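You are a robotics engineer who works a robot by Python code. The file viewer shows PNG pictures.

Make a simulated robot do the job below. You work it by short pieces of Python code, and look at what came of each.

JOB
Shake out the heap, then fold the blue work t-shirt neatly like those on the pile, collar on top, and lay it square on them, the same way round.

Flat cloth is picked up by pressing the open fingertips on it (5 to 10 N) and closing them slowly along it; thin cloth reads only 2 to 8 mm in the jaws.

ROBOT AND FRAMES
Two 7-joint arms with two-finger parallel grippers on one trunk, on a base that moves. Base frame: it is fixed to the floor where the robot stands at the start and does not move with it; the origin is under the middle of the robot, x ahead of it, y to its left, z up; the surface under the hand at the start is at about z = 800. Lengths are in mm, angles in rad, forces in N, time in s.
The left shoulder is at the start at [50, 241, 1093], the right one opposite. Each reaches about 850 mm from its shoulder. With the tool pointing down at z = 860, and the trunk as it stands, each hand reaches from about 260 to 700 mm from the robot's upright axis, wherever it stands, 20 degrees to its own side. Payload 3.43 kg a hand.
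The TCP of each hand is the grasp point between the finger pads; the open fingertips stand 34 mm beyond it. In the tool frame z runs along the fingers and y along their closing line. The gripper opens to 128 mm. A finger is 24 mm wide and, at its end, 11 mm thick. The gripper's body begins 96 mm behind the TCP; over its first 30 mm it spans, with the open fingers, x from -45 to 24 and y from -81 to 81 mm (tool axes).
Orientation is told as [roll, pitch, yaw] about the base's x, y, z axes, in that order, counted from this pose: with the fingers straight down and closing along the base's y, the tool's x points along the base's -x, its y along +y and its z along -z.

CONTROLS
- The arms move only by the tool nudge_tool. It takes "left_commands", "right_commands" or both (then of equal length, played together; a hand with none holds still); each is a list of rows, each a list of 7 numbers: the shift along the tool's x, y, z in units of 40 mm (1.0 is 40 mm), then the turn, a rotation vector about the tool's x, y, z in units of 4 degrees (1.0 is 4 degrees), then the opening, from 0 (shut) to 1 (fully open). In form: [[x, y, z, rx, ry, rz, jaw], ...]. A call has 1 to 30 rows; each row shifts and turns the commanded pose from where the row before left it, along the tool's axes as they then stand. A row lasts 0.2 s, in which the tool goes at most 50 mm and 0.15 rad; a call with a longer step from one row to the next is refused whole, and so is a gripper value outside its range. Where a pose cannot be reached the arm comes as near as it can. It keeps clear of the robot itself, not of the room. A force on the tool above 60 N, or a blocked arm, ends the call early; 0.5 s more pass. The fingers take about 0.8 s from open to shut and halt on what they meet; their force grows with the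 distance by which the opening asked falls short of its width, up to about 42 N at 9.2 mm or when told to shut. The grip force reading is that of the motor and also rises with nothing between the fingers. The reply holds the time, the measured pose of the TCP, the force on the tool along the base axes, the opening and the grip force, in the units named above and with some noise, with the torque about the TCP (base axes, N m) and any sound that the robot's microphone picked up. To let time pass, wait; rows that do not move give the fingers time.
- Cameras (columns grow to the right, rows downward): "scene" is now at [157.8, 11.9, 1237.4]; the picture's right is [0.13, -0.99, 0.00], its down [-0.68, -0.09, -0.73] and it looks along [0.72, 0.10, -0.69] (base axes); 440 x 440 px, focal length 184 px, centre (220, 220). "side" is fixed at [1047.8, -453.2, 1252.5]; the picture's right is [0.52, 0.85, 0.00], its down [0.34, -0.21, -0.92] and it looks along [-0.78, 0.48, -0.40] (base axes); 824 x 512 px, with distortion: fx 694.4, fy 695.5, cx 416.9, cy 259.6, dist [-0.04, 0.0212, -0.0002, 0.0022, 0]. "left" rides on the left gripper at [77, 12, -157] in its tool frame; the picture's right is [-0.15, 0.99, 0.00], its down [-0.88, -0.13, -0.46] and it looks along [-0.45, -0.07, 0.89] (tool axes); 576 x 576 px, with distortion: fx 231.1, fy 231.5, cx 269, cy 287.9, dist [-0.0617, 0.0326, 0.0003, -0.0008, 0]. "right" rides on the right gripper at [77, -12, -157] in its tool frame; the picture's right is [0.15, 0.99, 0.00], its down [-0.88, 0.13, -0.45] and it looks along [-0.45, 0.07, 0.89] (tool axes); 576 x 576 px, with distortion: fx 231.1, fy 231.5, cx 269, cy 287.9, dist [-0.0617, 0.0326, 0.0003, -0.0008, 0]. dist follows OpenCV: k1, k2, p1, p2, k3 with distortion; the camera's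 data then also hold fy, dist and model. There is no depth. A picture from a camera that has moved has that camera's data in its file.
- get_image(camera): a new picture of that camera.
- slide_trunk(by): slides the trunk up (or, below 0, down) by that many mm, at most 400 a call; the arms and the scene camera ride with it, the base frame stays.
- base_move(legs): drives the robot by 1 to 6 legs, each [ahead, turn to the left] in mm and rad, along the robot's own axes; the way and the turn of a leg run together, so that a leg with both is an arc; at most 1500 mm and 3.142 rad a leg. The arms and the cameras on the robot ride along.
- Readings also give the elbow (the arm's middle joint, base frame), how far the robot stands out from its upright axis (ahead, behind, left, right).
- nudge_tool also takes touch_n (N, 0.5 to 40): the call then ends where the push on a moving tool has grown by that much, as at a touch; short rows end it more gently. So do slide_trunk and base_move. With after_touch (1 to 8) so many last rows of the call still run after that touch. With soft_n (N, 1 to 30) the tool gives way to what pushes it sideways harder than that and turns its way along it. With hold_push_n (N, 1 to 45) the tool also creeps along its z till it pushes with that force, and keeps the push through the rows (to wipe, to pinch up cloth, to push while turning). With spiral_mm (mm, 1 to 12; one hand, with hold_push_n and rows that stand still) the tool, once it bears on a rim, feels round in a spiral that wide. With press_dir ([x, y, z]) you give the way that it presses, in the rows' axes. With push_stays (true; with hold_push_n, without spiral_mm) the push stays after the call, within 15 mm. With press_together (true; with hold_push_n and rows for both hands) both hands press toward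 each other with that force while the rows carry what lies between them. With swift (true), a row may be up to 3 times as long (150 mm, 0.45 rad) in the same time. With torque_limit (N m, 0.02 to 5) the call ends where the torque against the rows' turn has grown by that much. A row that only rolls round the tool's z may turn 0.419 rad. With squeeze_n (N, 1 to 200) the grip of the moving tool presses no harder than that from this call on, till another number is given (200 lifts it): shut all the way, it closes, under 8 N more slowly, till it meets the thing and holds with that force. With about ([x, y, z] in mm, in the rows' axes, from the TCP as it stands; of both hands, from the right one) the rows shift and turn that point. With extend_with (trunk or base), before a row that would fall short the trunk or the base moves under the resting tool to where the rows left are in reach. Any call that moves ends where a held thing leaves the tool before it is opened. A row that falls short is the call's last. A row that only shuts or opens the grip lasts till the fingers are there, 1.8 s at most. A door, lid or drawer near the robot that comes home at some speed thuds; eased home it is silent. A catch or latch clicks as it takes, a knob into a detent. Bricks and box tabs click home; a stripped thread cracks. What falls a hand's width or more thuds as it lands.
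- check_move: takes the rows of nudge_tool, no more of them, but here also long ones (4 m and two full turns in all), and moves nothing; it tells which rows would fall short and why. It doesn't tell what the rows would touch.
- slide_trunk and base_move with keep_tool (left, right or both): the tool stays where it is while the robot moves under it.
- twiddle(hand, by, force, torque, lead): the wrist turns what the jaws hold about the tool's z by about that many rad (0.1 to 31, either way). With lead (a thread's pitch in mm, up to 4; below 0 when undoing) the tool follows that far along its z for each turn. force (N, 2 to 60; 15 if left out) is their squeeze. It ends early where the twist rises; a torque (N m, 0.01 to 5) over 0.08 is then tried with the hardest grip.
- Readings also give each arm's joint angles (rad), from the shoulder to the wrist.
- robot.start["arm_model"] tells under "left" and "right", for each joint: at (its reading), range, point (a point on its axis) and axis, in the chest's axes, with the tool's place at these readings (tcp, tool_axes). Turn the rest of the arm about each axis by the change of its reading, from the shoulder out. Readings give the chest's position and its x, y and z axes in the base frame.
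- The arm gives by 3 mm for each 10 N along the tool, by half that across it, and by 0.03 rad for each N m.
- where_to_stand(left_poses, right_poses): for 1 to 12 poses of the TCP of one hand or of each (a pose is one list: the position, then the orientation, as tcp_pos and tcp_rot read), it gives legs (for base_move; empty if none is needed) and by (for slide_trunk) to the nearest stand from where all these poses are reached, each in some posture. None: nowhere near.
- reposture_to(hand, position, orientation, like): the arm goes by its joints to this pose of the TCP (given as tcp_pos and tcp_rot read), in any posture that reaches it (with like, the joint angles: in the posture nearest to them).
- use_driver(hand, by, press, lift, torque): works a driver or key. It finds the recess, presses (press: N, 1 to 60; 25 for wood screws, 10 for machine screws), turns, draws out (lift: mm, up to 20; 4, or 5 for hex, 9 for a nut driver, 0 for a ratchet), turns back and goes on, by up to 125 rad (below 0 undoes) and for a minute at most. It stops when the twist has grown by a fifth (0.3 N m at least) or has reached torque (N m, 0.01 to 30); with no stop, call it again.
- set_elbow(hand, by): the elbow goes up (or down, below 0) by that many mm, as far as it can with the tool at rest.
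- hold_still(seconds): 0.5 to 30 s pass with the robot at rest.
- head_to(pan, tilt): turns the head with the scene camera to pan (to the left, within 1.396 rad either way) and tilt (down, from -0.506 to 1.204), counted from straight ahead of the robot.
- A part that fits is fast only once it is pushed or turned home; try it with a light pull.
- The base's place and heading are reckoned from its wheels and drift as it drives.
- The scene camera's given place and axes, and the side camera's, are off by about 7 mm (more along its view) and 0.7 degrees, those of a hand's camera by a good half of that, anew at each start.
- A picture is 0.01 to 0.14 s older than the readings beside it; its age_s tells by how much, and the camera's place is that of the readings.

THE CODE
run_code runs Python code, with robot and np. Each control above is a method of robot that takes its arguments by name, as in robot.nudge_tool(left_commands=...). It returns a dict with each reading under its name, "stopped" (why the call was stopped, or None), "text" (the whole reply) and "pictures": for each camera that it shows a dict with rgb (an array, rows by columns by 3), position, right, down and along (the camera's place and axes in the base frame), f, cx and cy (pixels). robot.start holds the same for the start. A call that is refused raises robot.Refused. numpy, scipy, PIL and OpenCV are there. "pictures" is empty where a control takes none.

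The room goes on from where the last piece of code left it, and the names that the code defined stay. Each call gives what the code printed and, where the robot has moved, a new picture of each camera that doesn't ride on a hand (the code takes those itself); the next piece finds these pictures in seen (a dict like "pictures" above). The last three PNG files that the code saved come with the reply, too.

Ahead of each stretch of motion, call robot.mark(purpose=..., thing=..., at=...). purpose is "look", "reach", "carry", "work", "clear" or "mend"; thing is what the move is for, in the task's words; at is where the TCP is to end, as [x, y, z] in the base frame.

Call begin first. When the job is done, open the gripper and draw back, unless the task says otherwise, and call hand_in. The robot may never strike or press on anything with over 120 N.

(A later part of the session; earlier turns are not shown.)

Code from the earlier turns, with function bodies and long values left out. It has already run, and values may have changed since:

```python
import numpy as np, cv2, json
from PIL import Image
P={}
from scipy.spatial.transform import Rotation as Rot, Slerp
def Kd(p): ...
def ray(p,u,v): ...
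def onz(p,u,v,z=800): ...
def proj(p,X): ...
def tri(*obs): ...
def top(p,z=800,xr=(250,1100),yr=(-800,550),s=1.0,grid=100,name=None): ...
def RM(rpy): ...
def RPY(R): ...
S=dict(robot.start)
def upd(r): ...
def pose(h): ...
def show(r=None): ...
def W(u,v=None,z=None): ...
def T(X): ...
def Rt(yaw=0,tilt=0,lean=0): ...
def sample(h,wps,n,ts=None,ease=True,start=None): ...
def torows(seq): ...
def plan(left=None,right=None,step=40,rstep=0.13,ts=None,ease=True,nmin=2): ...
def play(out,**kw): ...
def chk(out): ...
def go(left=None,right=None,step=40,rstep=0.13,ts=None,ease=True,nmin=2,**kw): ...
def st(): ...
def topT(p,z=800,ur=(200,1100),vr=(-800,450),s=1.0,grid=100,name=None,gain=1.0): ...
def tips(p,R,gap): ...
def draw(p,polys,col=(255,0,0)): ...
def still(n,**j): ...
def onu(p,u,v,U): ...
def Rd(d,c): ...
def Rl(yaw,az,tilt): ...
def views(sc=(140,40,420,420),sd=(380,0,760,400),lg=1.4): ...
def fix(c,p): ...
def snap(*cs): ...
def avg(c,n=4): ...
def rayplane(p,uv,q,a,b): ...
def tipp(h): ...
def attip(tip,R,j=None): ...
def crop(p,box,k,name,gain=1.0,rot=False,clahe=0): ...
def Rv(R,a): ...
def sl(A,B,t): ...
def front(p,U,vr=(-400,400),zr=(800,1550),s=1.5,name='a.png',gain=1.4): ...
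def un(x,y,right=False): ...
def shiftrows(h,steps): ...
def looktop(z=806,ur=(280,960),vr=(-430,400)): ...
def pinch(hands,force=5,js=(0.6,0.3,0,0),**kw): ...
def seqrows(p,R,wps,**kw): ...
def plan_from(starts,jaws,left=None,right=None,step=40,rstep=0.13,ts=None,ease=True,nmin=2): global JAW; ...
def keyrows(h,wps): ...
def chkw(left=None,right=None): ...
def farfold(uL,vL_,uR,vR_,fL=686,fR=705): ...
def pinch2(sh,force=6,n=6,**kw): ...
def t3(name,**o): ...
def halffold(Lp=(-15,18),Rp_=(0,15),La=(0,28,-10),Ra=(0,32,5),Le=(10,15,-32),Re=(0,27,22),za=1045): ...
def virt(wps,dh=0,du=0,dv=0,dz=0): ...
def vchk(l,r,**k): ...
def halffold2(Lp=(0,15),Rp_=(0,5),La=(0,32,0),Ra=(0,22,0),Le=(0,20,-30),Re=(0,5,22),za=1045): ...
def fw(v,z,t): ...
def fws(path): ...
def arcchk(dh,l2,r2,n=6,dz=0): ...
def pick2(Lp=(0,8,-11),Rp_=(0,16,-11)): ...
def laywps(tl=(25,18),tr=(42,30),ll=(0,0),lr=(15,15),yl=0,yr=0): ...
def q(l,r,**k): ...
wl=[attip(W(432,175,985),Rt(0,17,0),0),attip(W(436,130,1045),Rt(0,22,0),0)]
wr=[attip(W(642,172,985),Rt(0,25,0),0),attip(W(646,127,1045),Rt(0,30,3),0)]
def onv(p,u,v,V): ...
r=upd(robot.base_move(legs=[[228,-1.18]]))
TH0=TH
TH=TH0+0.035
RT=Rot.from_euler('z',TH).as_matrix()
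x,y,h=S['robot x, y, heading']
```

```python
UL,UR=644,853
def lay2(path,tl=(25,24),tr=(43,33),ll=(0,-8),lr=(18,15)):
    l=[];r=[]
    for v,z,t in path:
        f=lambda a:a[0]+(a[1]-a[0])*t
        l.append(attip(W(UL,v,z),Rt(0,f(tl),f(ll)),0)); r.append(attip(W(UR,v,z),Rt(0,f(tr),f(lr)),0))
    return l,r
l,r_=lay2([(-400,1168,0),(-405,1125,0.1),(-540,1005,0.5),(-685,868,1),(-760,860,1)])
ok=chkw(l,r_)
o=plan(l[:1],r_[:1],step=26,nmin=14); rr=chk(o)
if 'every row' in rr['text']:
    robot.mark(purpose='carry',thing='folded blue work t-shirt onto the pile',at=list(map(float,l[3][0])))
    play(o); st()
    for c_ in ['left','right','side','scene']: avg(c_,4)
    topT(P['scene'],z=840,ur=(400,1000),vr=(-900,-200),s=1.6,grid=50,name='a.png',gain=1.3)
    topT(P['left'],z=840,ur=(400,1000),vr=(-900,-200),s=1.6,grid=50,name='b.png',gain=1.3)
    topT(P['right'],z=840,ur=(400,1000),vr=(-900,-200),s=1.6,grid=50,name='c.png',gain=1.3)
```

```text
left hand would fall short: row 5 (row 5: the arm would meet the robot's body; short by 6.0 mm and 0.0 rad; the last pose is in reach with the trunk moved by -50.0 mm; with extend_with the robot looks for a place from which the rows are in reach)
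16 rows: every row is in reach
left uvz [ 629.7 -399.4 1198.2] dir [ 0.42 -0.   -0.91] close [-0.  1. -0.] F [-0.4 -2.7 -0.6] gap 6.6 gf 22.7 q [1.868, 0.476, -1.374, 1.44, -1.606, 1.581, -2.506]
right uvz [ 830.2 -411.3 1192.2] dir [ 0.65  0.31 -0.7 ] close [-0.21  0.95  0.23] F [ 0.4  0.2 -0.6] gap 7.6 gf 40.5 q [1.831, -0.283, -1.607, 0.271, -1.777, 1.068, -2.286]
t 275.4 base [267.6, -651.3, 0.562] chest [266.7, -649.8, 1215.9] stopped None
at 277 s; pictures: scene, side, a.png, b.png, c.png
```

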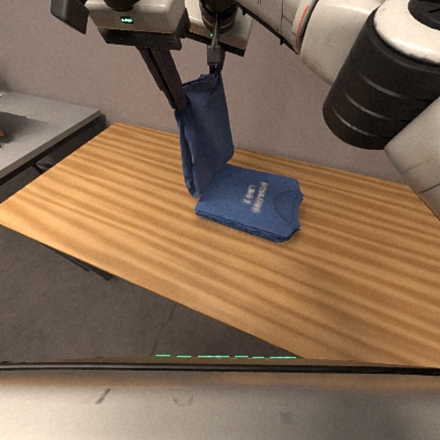

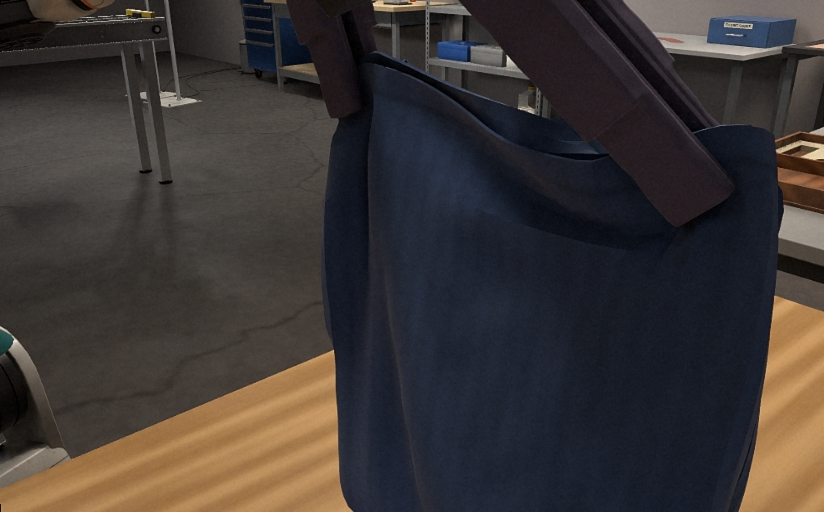

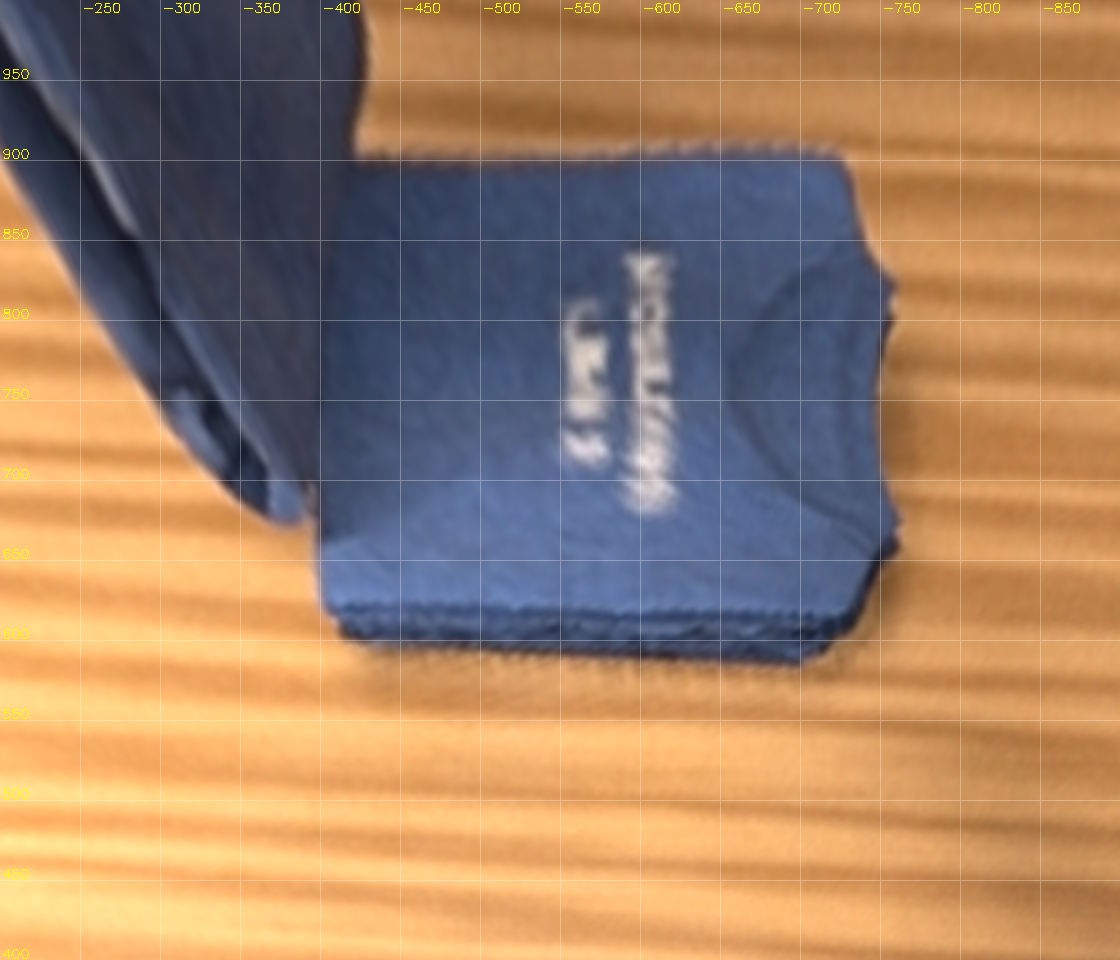

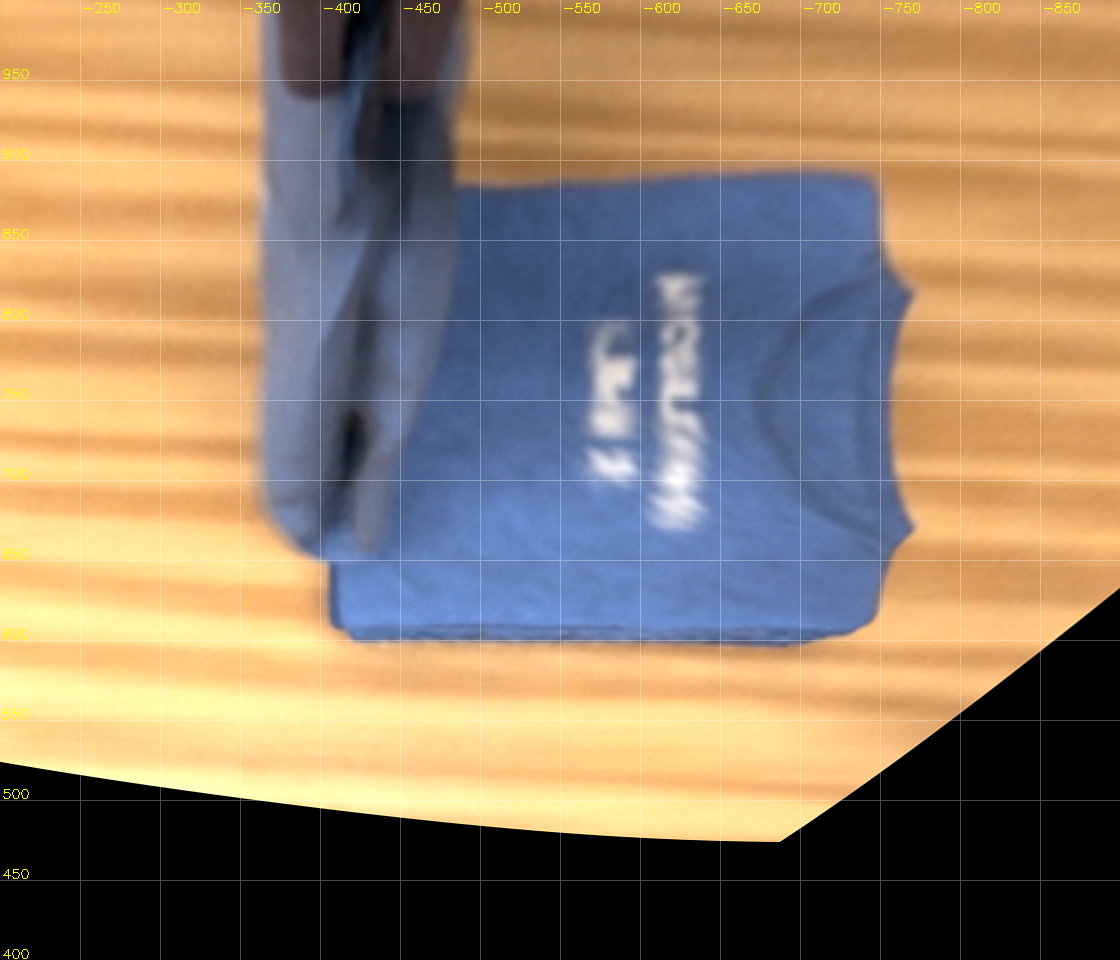

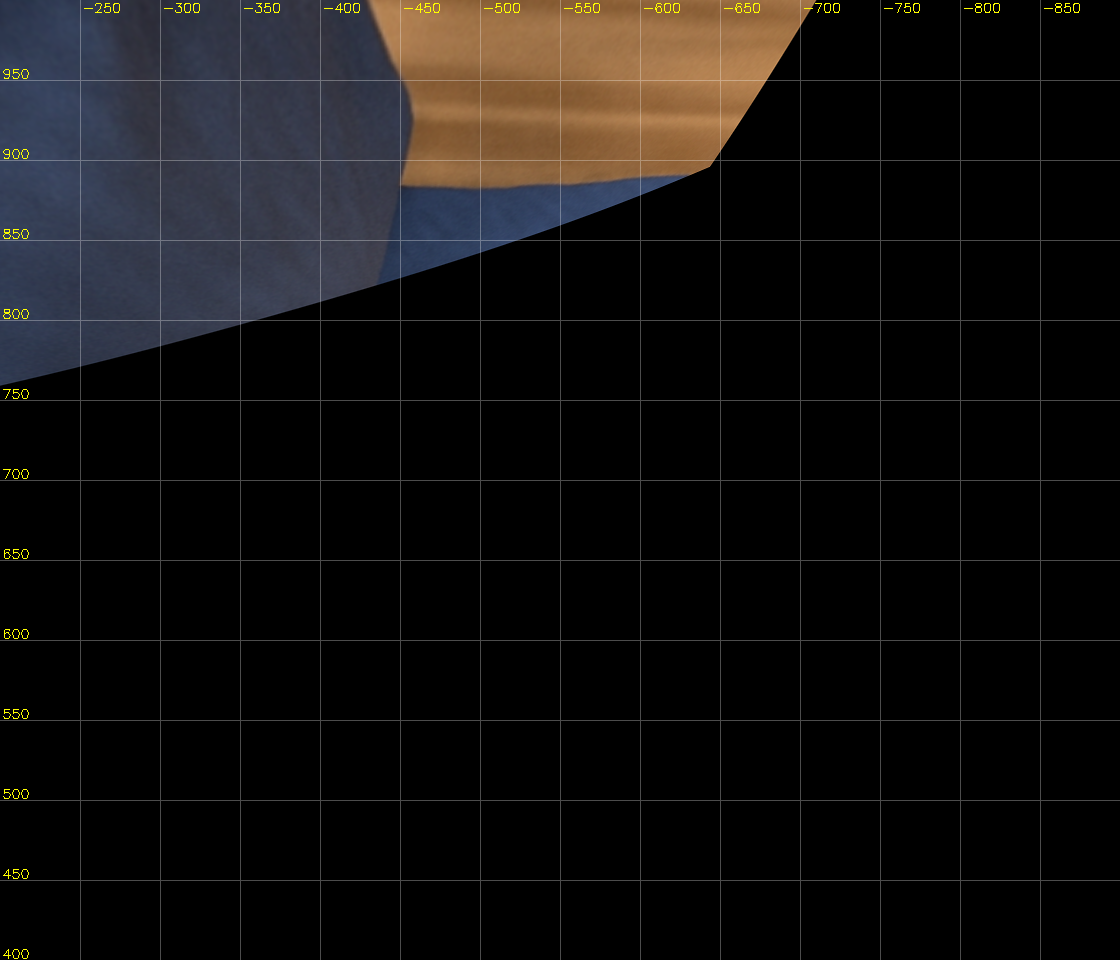

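```python
crop(P['scene'],(160,120,320,260),8,'a.png',1.6,clahe=2)
crop(P['left'],(140,60,380,300),5,'b.png',1.4,clahe=2)
Image.fromarray(cv2.resize(np.clip(P['right']['rgb']*1.8,0,255).astype(np.uint8),None,fx=1.6,fy=1.6,interpolation=cv2.INTER_CUBIC)).save('c.png')
for c_ in P: print(c_,T(P[c_]['position']).round())
```

```text
scene [ 263. -641. 1344.]
side [ 930. -663. 1253.]
left [ 494. -388. 1308.]
right [ 674. -472. 1244.]
at 277 s; pictures: a.png, b.png, c.png
```

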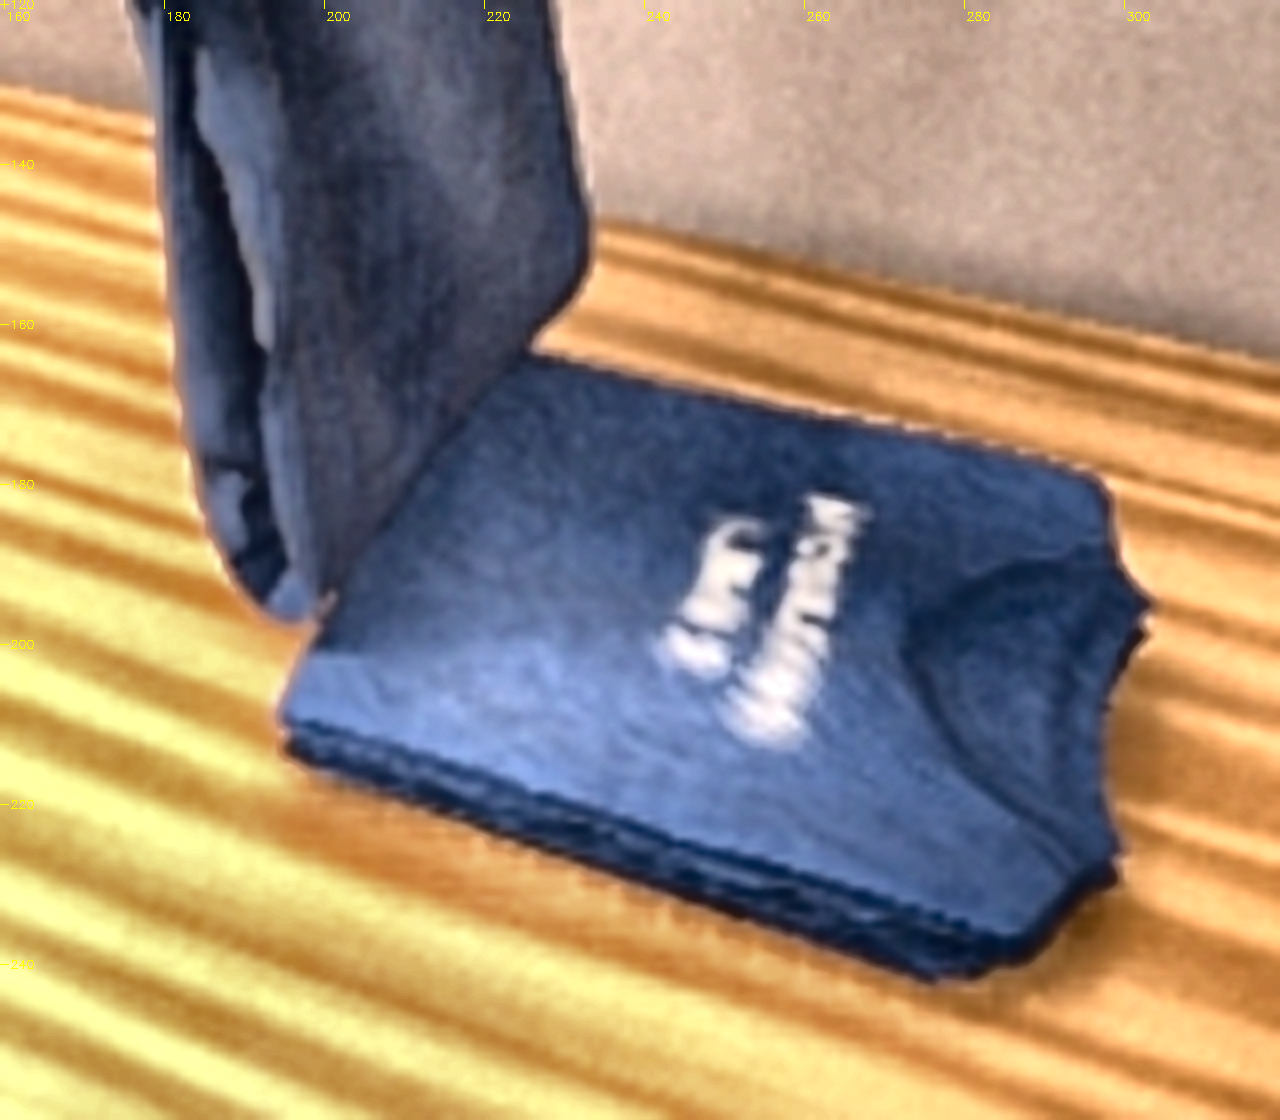

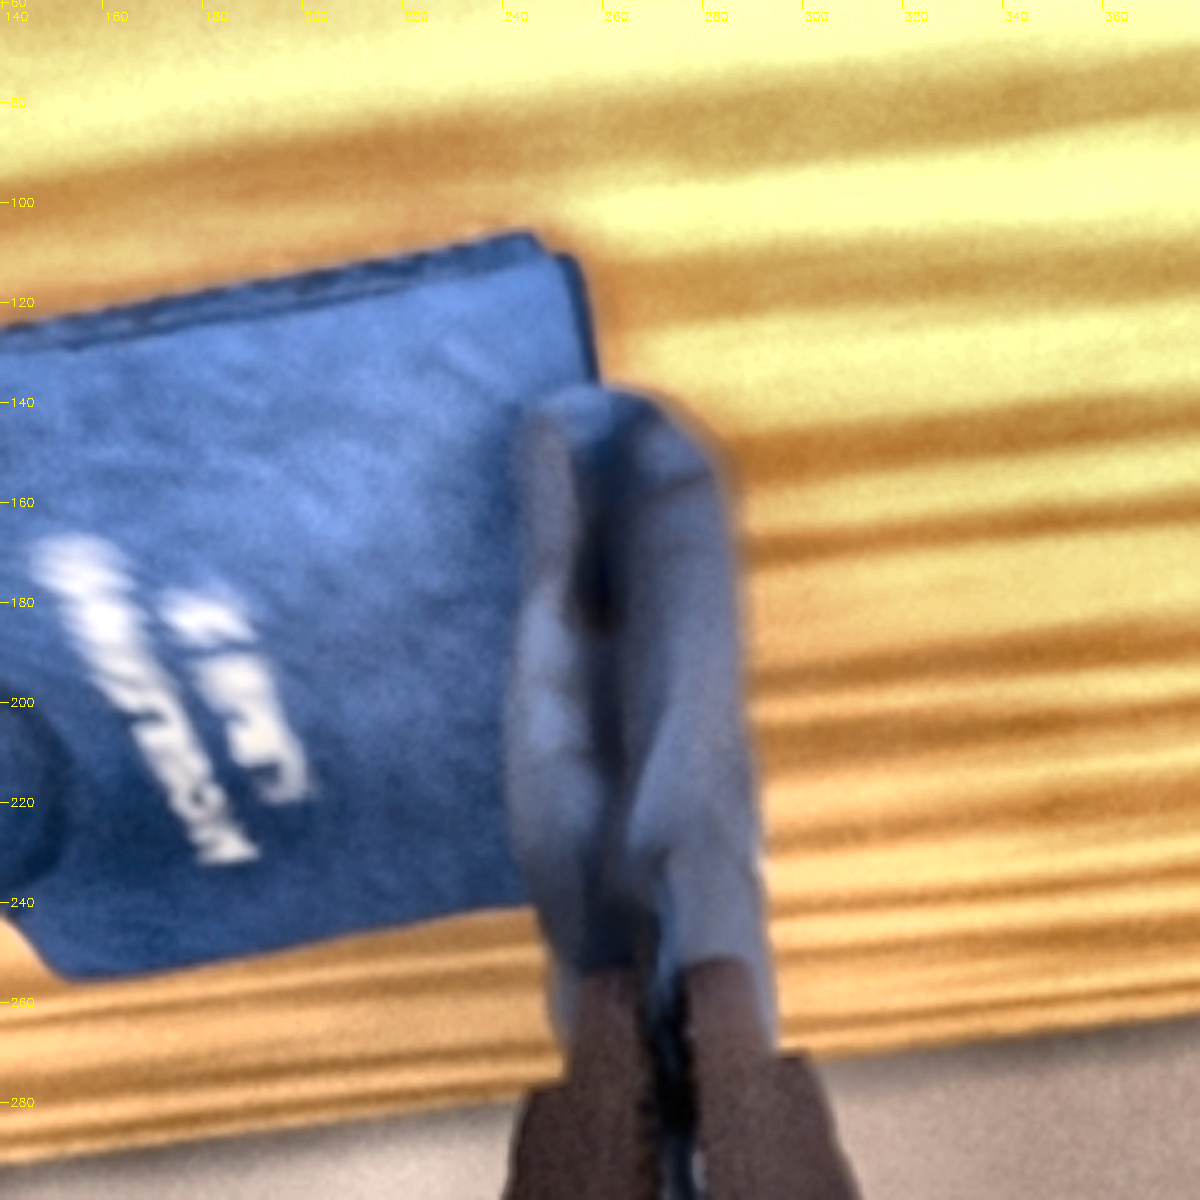

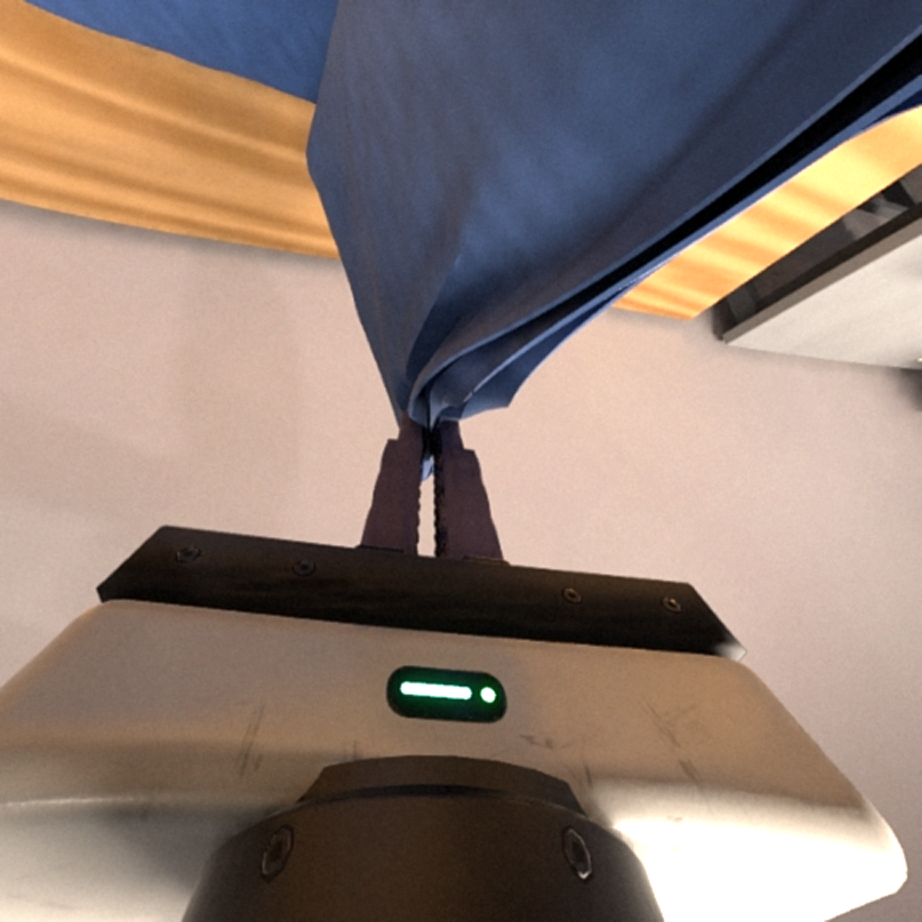

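```python
t3('nearbottom',scene=(195.5,196.5),left=(257,138))
t3('farbottom',scene=(232,154),right=(193,96))
t3('pile near-left top',scene=(195.5,208),left=(252,112))
t3('pile far shoulder',scene=(297.5,180),left=(152,255))
t3('print far',scene=(264,182),left=(185,232))
t3('print near',scene=(256,212),left=(155,167))
for c_,uv in (('right',(193,96)),('scene',(232,154))):
    for z in(860,870,880): print(c_,T(onz(P[c_],*uv,z)).round())
print(T(tipp('left')),T(tipp('right')))
```

```text
nearbottom [ 632.3 -408.4  893.9] [0.1 0.1]
farbottom [ 883.1 -455.3  906.3] [2.5 2.5]
pile near-left top [ 606.8 -413.   862.3] [3.1 3.1]
pile far shoulder [ 859.5 -722.3  871.5] [0.1 0.1]
print far [ 801.6 -606.9  876.5] [1.4 1.4]
print near [ 664.7 -610.9  857.1] [2.5 2.5]
right [ 913. -455.  860.]
right [ 907. -456.  870.]
right [ 901. -456.  880.]
scene [ 946. -433.  860.]
scene [ 932. -438.  870.]
scene [ 918. -442.  880.]
[ 644.0661258  -399.48792265 1167.38090062] [ 852.20758546 -400.7380425  1168.55566189]
at 277 s; pictures: none, as the robot has not moved
```

```python
wl=[attip(W(628,-396,1146),Rt(0,16,0),0)]
wr=[attip(W(837,-384,1146),Rt(0,41,18),0)]
if chkw(wl,wr):
    go(wl,wr,step=10,nmin=5); st()
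    for c_ in ['left','right','side','scene']: avg(c_,4)
    topT(P['left'],z=848,ur=(520,1000),vr=(-800,-300),s=2,grid=50,name='b.png',gain=1.3)
    topT(P['right'],z=848,ur=(700,1000),vr=(-700,-300),s=2,grid=50,name='c.png',gain=1.8)
    crop(P['scene'],(160,120,320,260),8,'a.png',1.6,clahe=2)
```

```text
right hand would fall short: row 1 (row 1: the arm would meet the robot's body; short by 31.0 mm and 0.035 rad; no clear posture reaches the last pose from here; it does with the base 200.0 mm ahead and 0.0 to the left; it does with the tool turned by [0.209, -0.14, 0.087] rad about the base axes; with extend_with the robot looks for a place from which the rows are in reach)
at 277 s; pictures: scene, side
```

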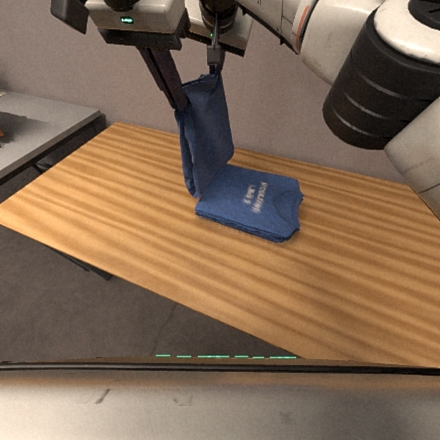

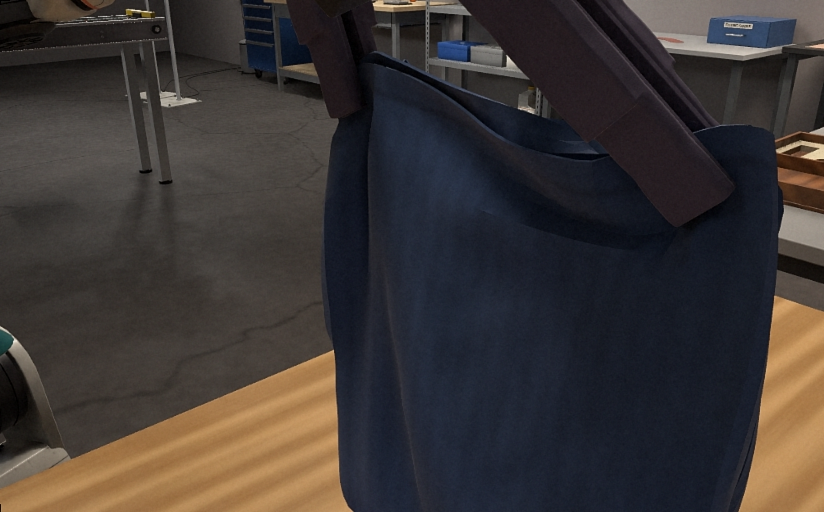

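```python
done=False
for tr,lr in((38,24),(38,27),(40,28),(42,28),(42,32)):
    wr=[attip(W(837,-386,1146),Rt(0,tr,lr),0)]
    if chkw(wl,wr): done=True; break
print(tr,lr,done)
if done:
    go(wl,wr,step=10,nmin=5); st()
    for c_ in ['left','right','side','scene']: avg(c_,4)
    topT(P['left'],z=848,ur=(520,1000),vr=(-800,-300),s=2,grid=50,name='b.png',gain=1.3)
    topT(P['right'],z=848,ur=(700,1000),vr=(-700,-300),s=2,grid=50,name='c.png',gain=1.8)
    crop(P['scene'],(160,120,320,260),8,'a.png',1.6,clahe=2)
```

```text
every row is in reach
38 24 True
left uvz [ 618.3 -396.2 1179.2] dir [ 0.28  0.   -0.96] close [0.01 1.   0.  ] F [ 0.  -0.7 -0.1] gap 6.6 gf 22.8 q [1.859, 0.428, -1.395, 1.342, -1.539, 1.679, -2.562]
right uvz [ 818.  -399.8 1170.2] dir [ 0.56  0.4  -0.72] close [-0.25  0.92  0.31] F [ 1.6 -1.   0.4] gap 7.6 gf 39.5 q [1.794, -0.187, -1.562, 0.428, -1.73, 1.038, -2.264]
t 278.1 base [267.6, -651.3, 0.562] chest [267.0, -650.0, 1215.9] stopped None
at 279 s; pictures: scene, side, b.png, c.png, a.png
```

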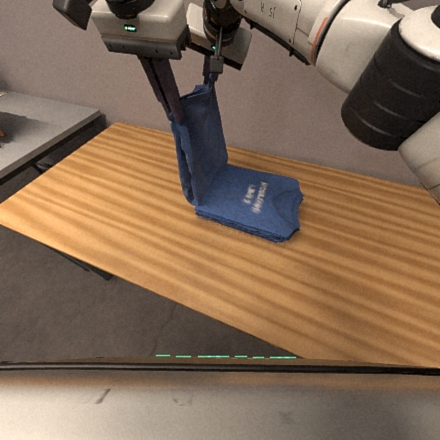

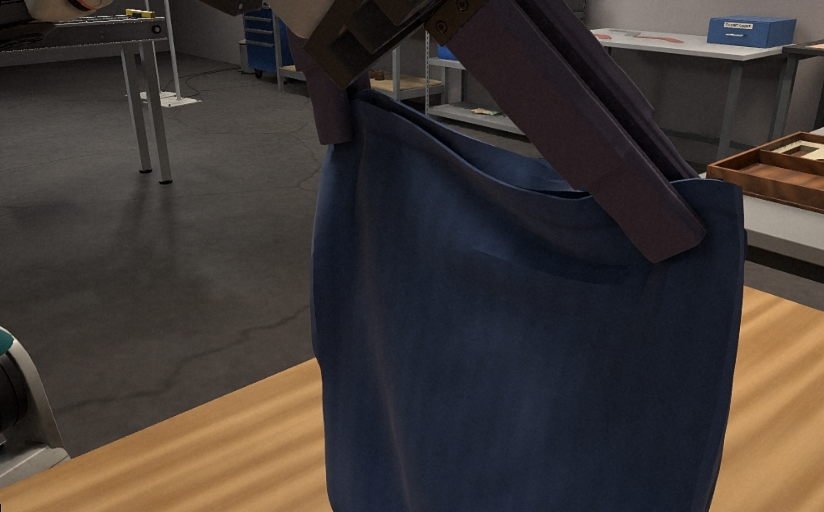

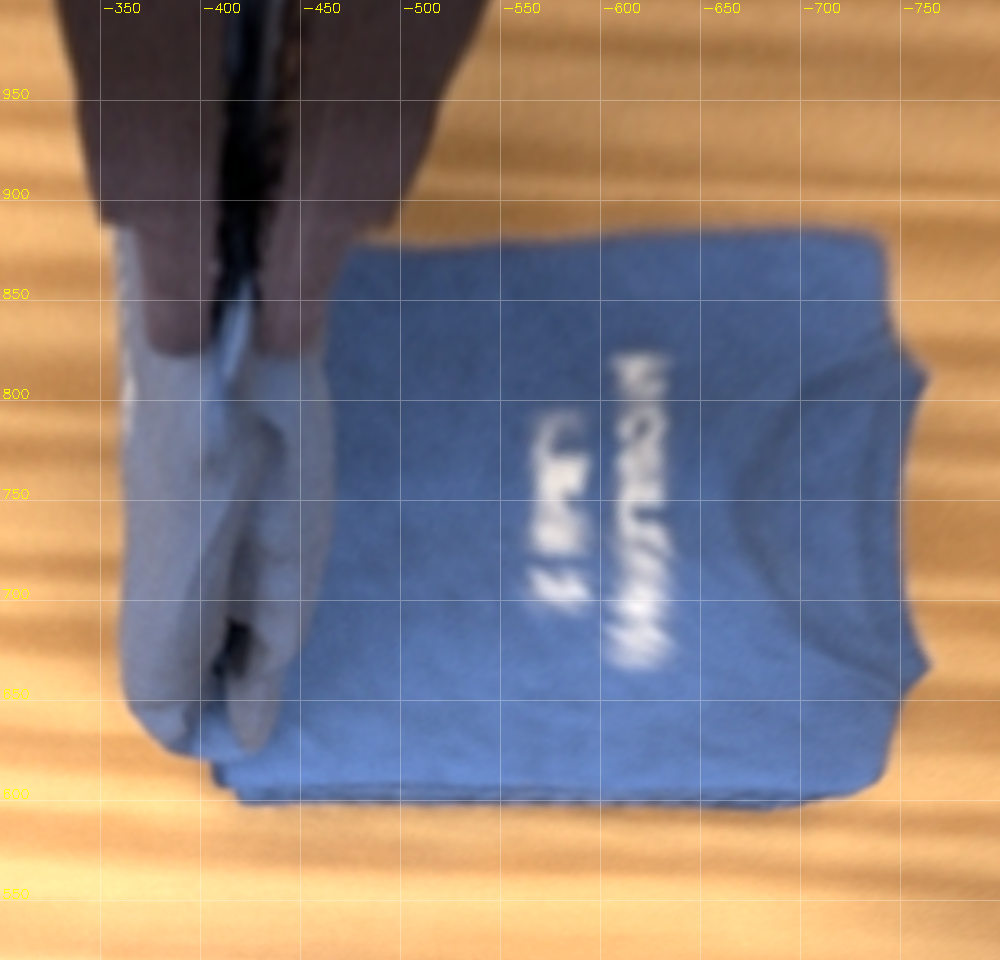

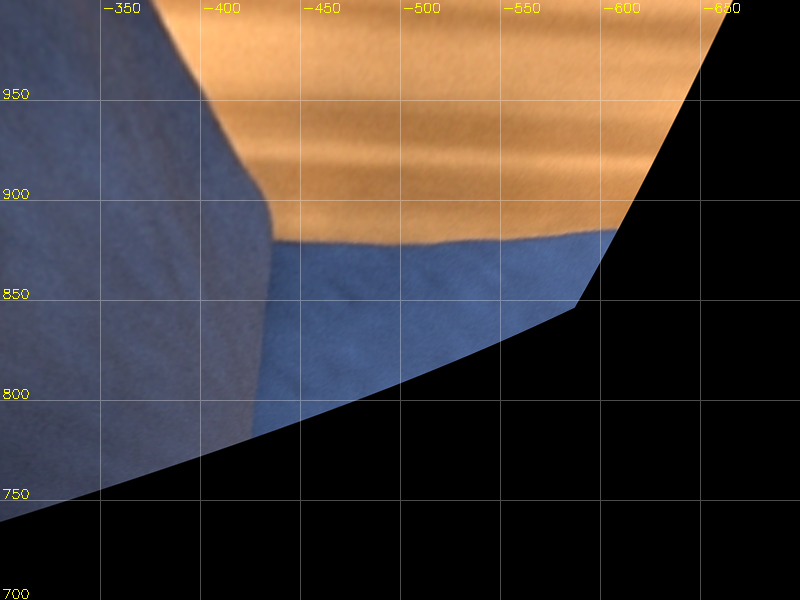

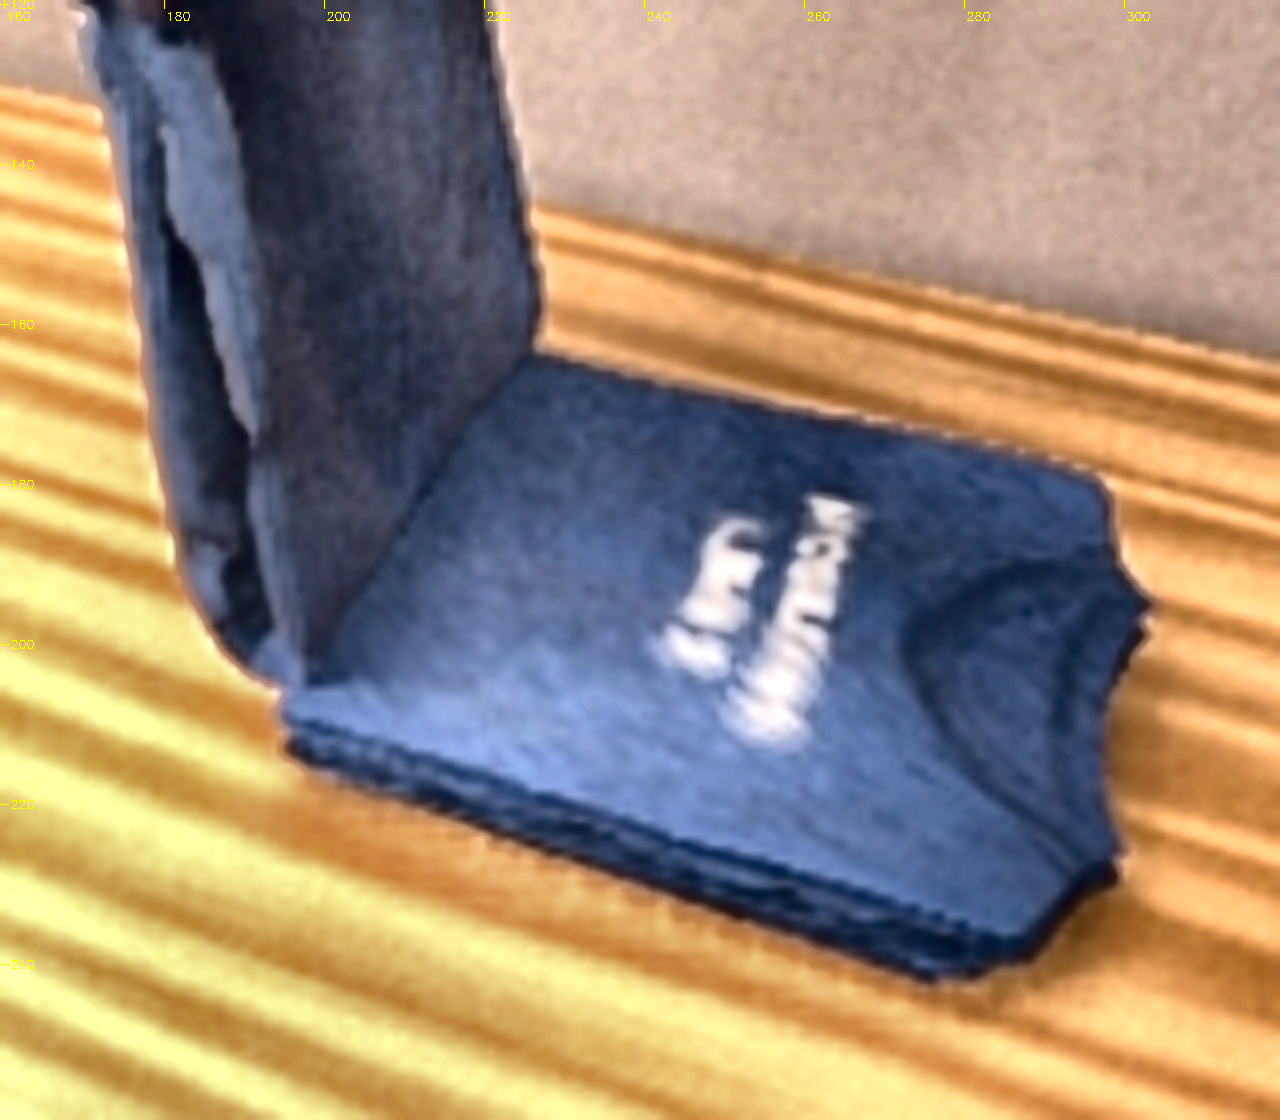

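```python
def lay3(path,Le=(20,-8),Re=(28,20)):
    l=[];r=[]
    for v,z,t in path:
        f=lambda a,b:a+(b-a)*t
        l.append(attip(W(f(625,641),v,z),Rt(0,f(16,Le[0]),f(0,Le[1])),0)); r.append(attip(W(f(834,850),v+f(10,-5),z-2),Rt(0,f(38,Re[0]),f(24,Re[1])),0))
    return l,r
path=[(-400,1128,0.02),(-428,1100,0.12),(-480,1060,0.3),(-560,986,0.57),(-640,914,0.85),(-688,880,1)]
l,r_=lay3(path)
ok=chkw(l,r_)
o=plan(l,r_,step=24,nmin=18); rr=chk(o)
if ok and 'every row' in rr['text']:
    play(o); st()
    for c_ in ['left','right','side','scene']: avg(c_,4)
    topT(P['scene'],z=866,ur=(520,1000),vr=(-850,-300),s=2,grid=50,name='b.png',gain=1.5)
    Image.fromarray(cv2.resize(np.clip(np.hstack([P['left']['rgb'],P['right']['rgb']])*1.3,0,255).astype(np.uint8),None,fx=1.5,fy=1.5,interpolation=cv2.INTER_CUBIC)).save('c.png')
    crop(P['scene'],(160,120,340,270),7,'a.png',1.6,clahe=2)
```

```text
every row is in reach
21 rows: every row is in reach
left uvz [ 628.2 -683.5  913.3] dir [ 0.34 -0.13 -0.93] close [ 0.04  0.99 -0.13] F [-1.3  1.3  1.8] gap 6.9 gf 23.1 q [1.428, -0.122, -1.674, 1.297, -1.943, 1.176, -2.011]
right uvz [ 834.1 -701.7  911. ] dir [ 0.44  0.36 -0.82] close [-0.16  0.93  0.32] F [0.6 5.6 6.4] gap 8.2 gf 41.6 q [1.442, 0.764, -1.73, 1.34, -1.815, 0.73, -2.175]
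t 283.3 base [267.6, -651.3, 0.562] chest [266.0, -649.8, 1216.4] stopped None
at 284 s; pictures: scene, side, b.png, c.png, a.png
```

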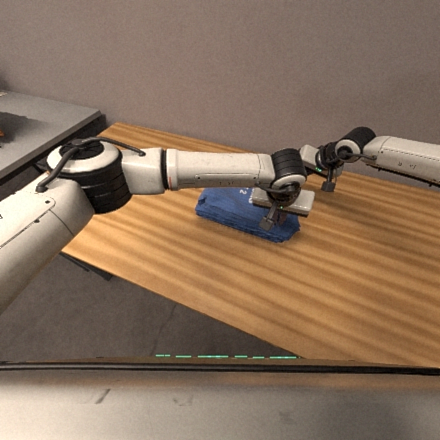

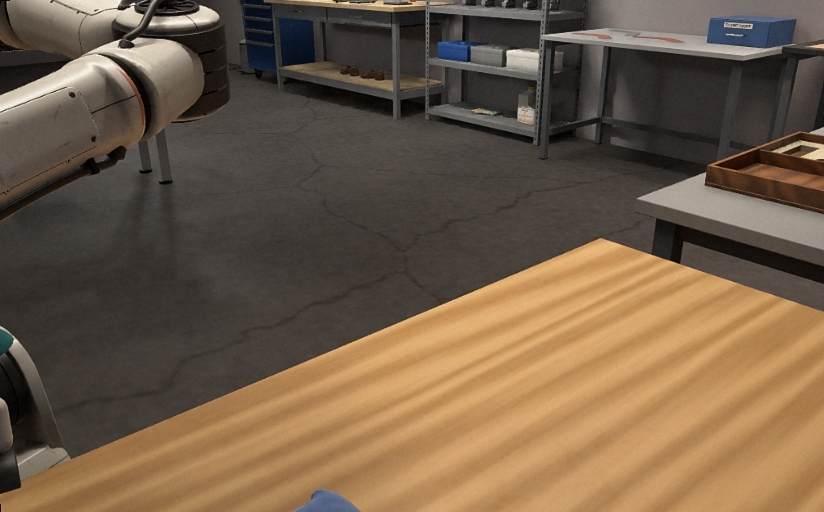

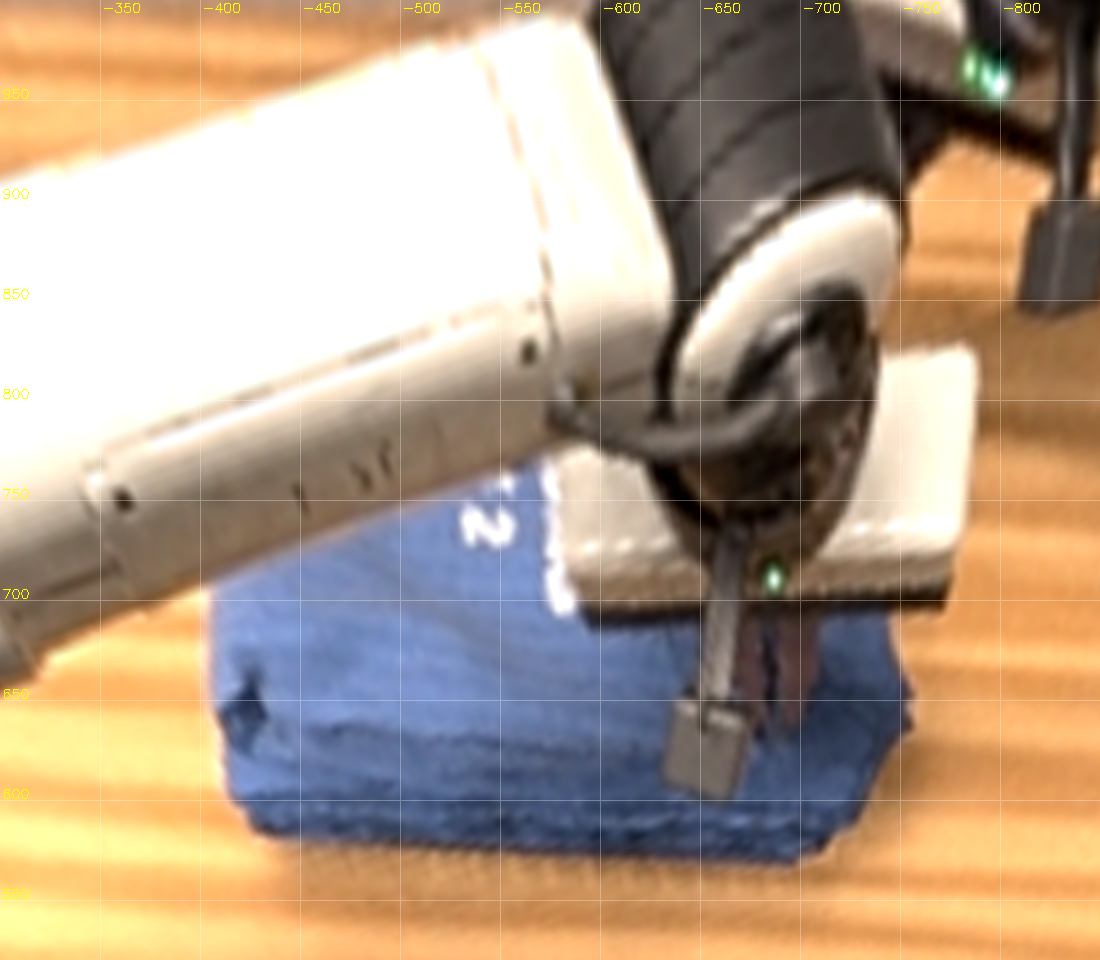

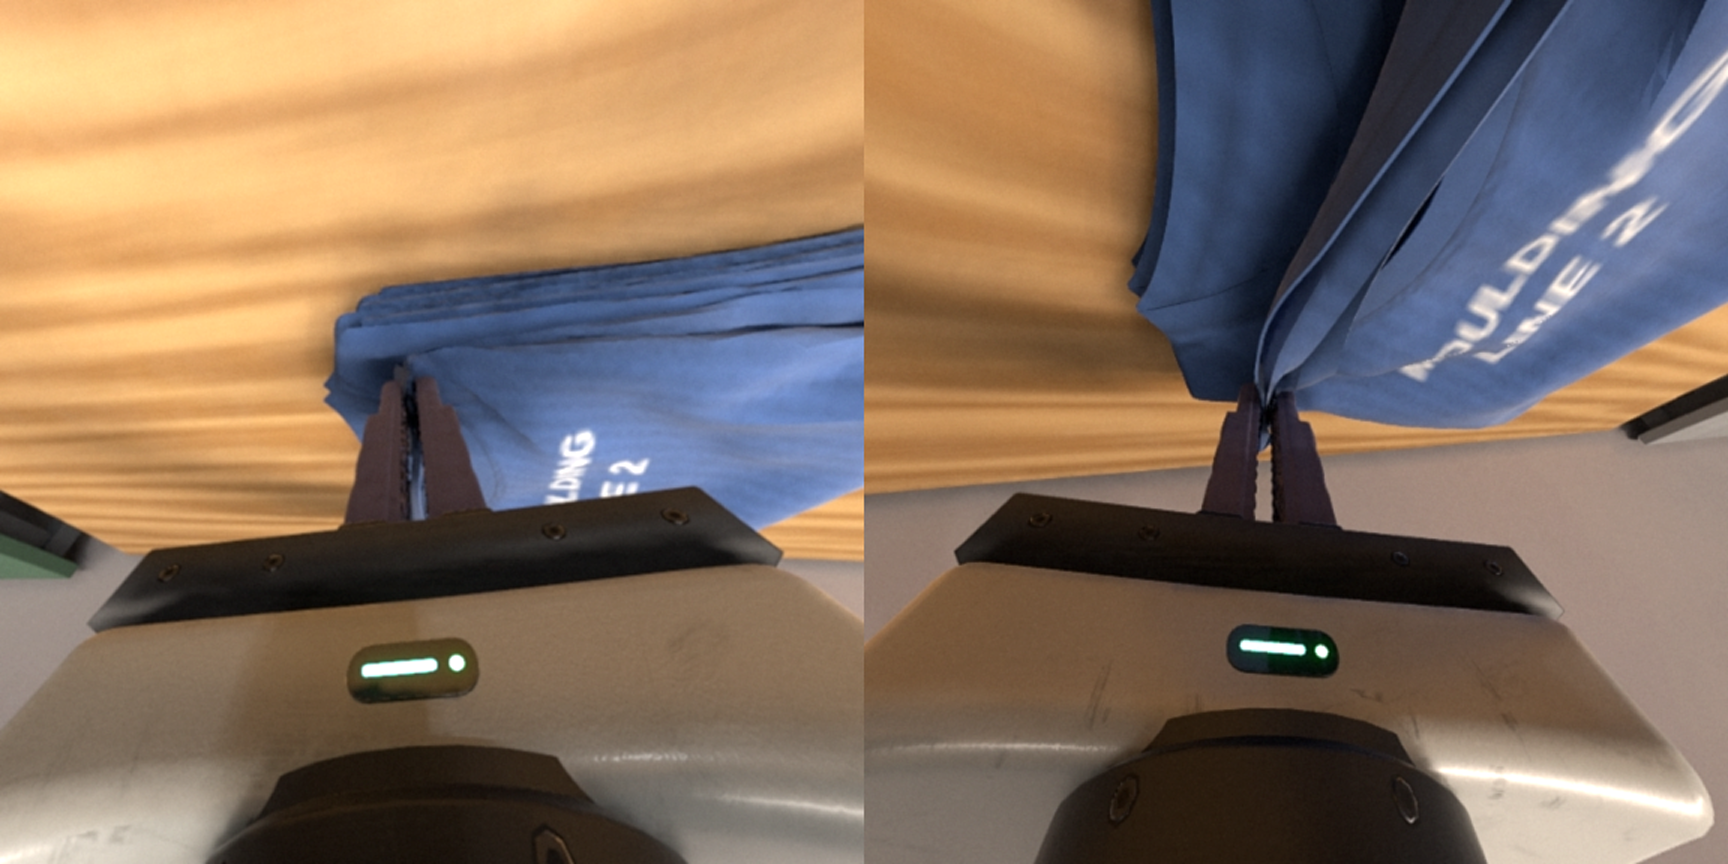

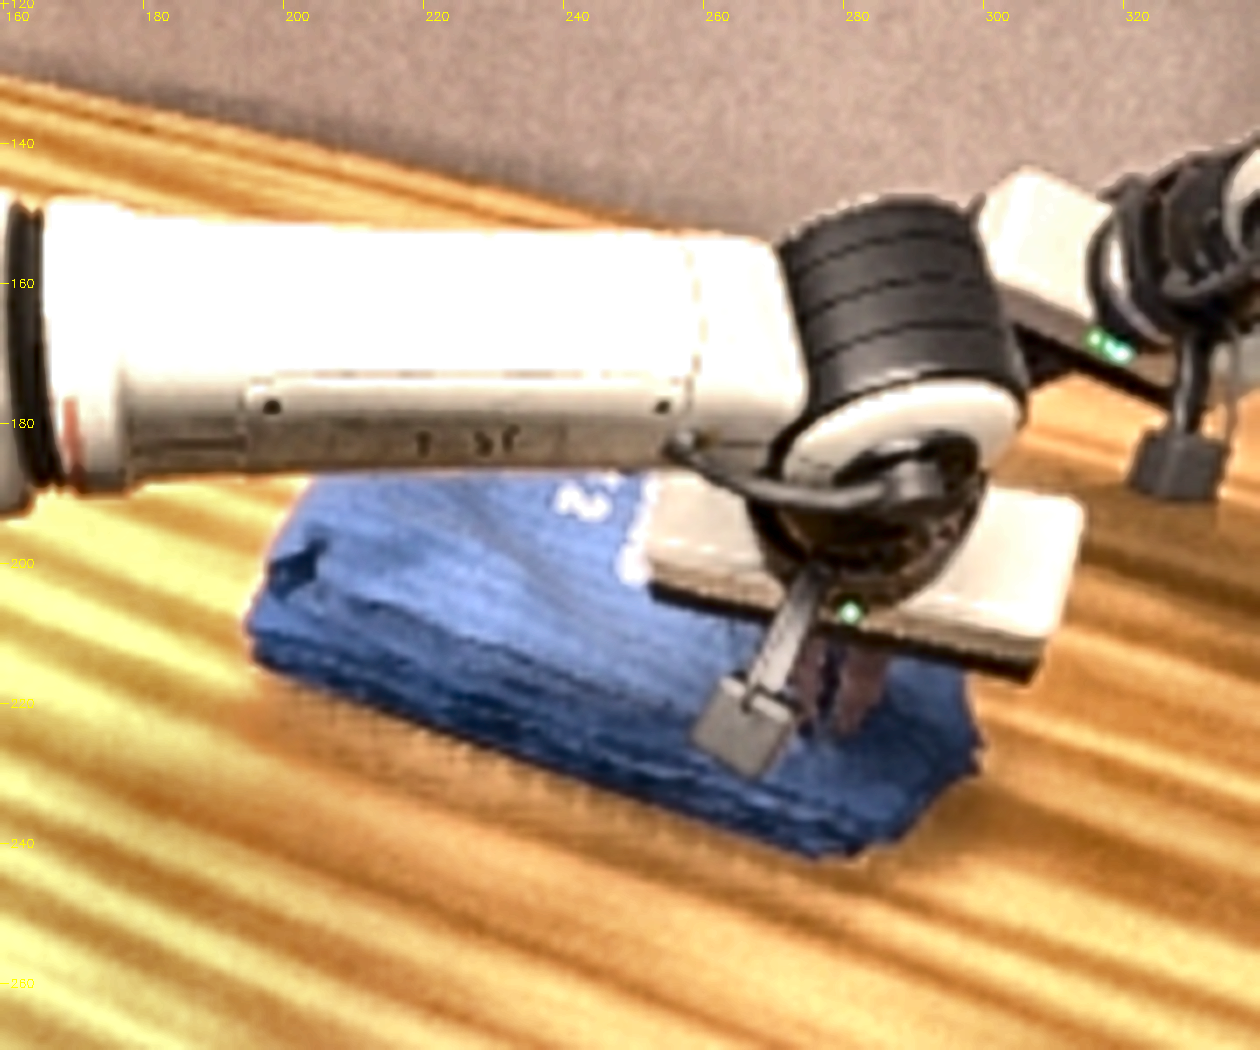

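```python
print(S['right_moment'],S['left_moment'],S['right_elbow'],S['left_elbow'])
r=upd(robot.hold_still(seconds=0.5)); st(); print(S['right_moment'],T(tipp('left')),T(tipp('right')))
print(r['text'][-200:])
for c_ in ['left','right','side','scene']: avg(c_,4)
Image.fromarray(cv2.resize(np.clip(P['right']['rgb']*1.7,0,255).astype(np.uint8),None,fx=2,fy=2,interpolation=cv2.INTER_CUBIC)).save('c.png')
crop(P['left'],(180,120,576,360),3.5,'b.png',1.5,clahe=2)
crop(P['scene'],(240,100,440,260),6,'a.png',1.5,clahe=2)
```

```text
[0.06, 0.42, 0.13] [-0.14, -0.24, -0.05] [743.0, -873.0, 1183.0] [467.0, -308.0, 1171.0]
left uvz [ 627.9 -683.8  913.3] dir [ 0.34 -0.13 -0.93] close [ 0.04  0.99 -0.13] F [-1.3  1.3  1.7] gap 6.9 gf 23.3 q [1.428, -0.122, -1.674, 1.299, -1.943, 1.176, -2.011]
right uvz [ 834.1 -701.9  911. ] dir [ 0.44  0.36 -0.82] close [-0.16  0.93  0.32] F [0.6 5.5 6.3] gap 8.2 gf 41.5 q [1.442, 0.764, -1.73, 1.34, -1.817, 0.731, -2.173]
t 284.2 base [267.6, -651.3, 0.562] chest [266.0, -649.9, 1216.3] stopped None
[0.07, 0.42, 0.14] [ 639.38580065 -688.29395055  881.6131248 ] [ 849.02554855 -689.57075006  883.02987297]

stands out: [690.0, 280.0, 300.0, 510.0]
chest position: [266.0, -649.9, 1216.3]
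chest axes: [[0.8473, 0.5311, 0.0007], [-0.5311, 0.8473, -0.0008], [-0.001, 0.0003, 1.0]]
head pan, tilt: [0.0, 0.951]
at 284 s; pictures: scene, side, c.png, b.png, a.png
```

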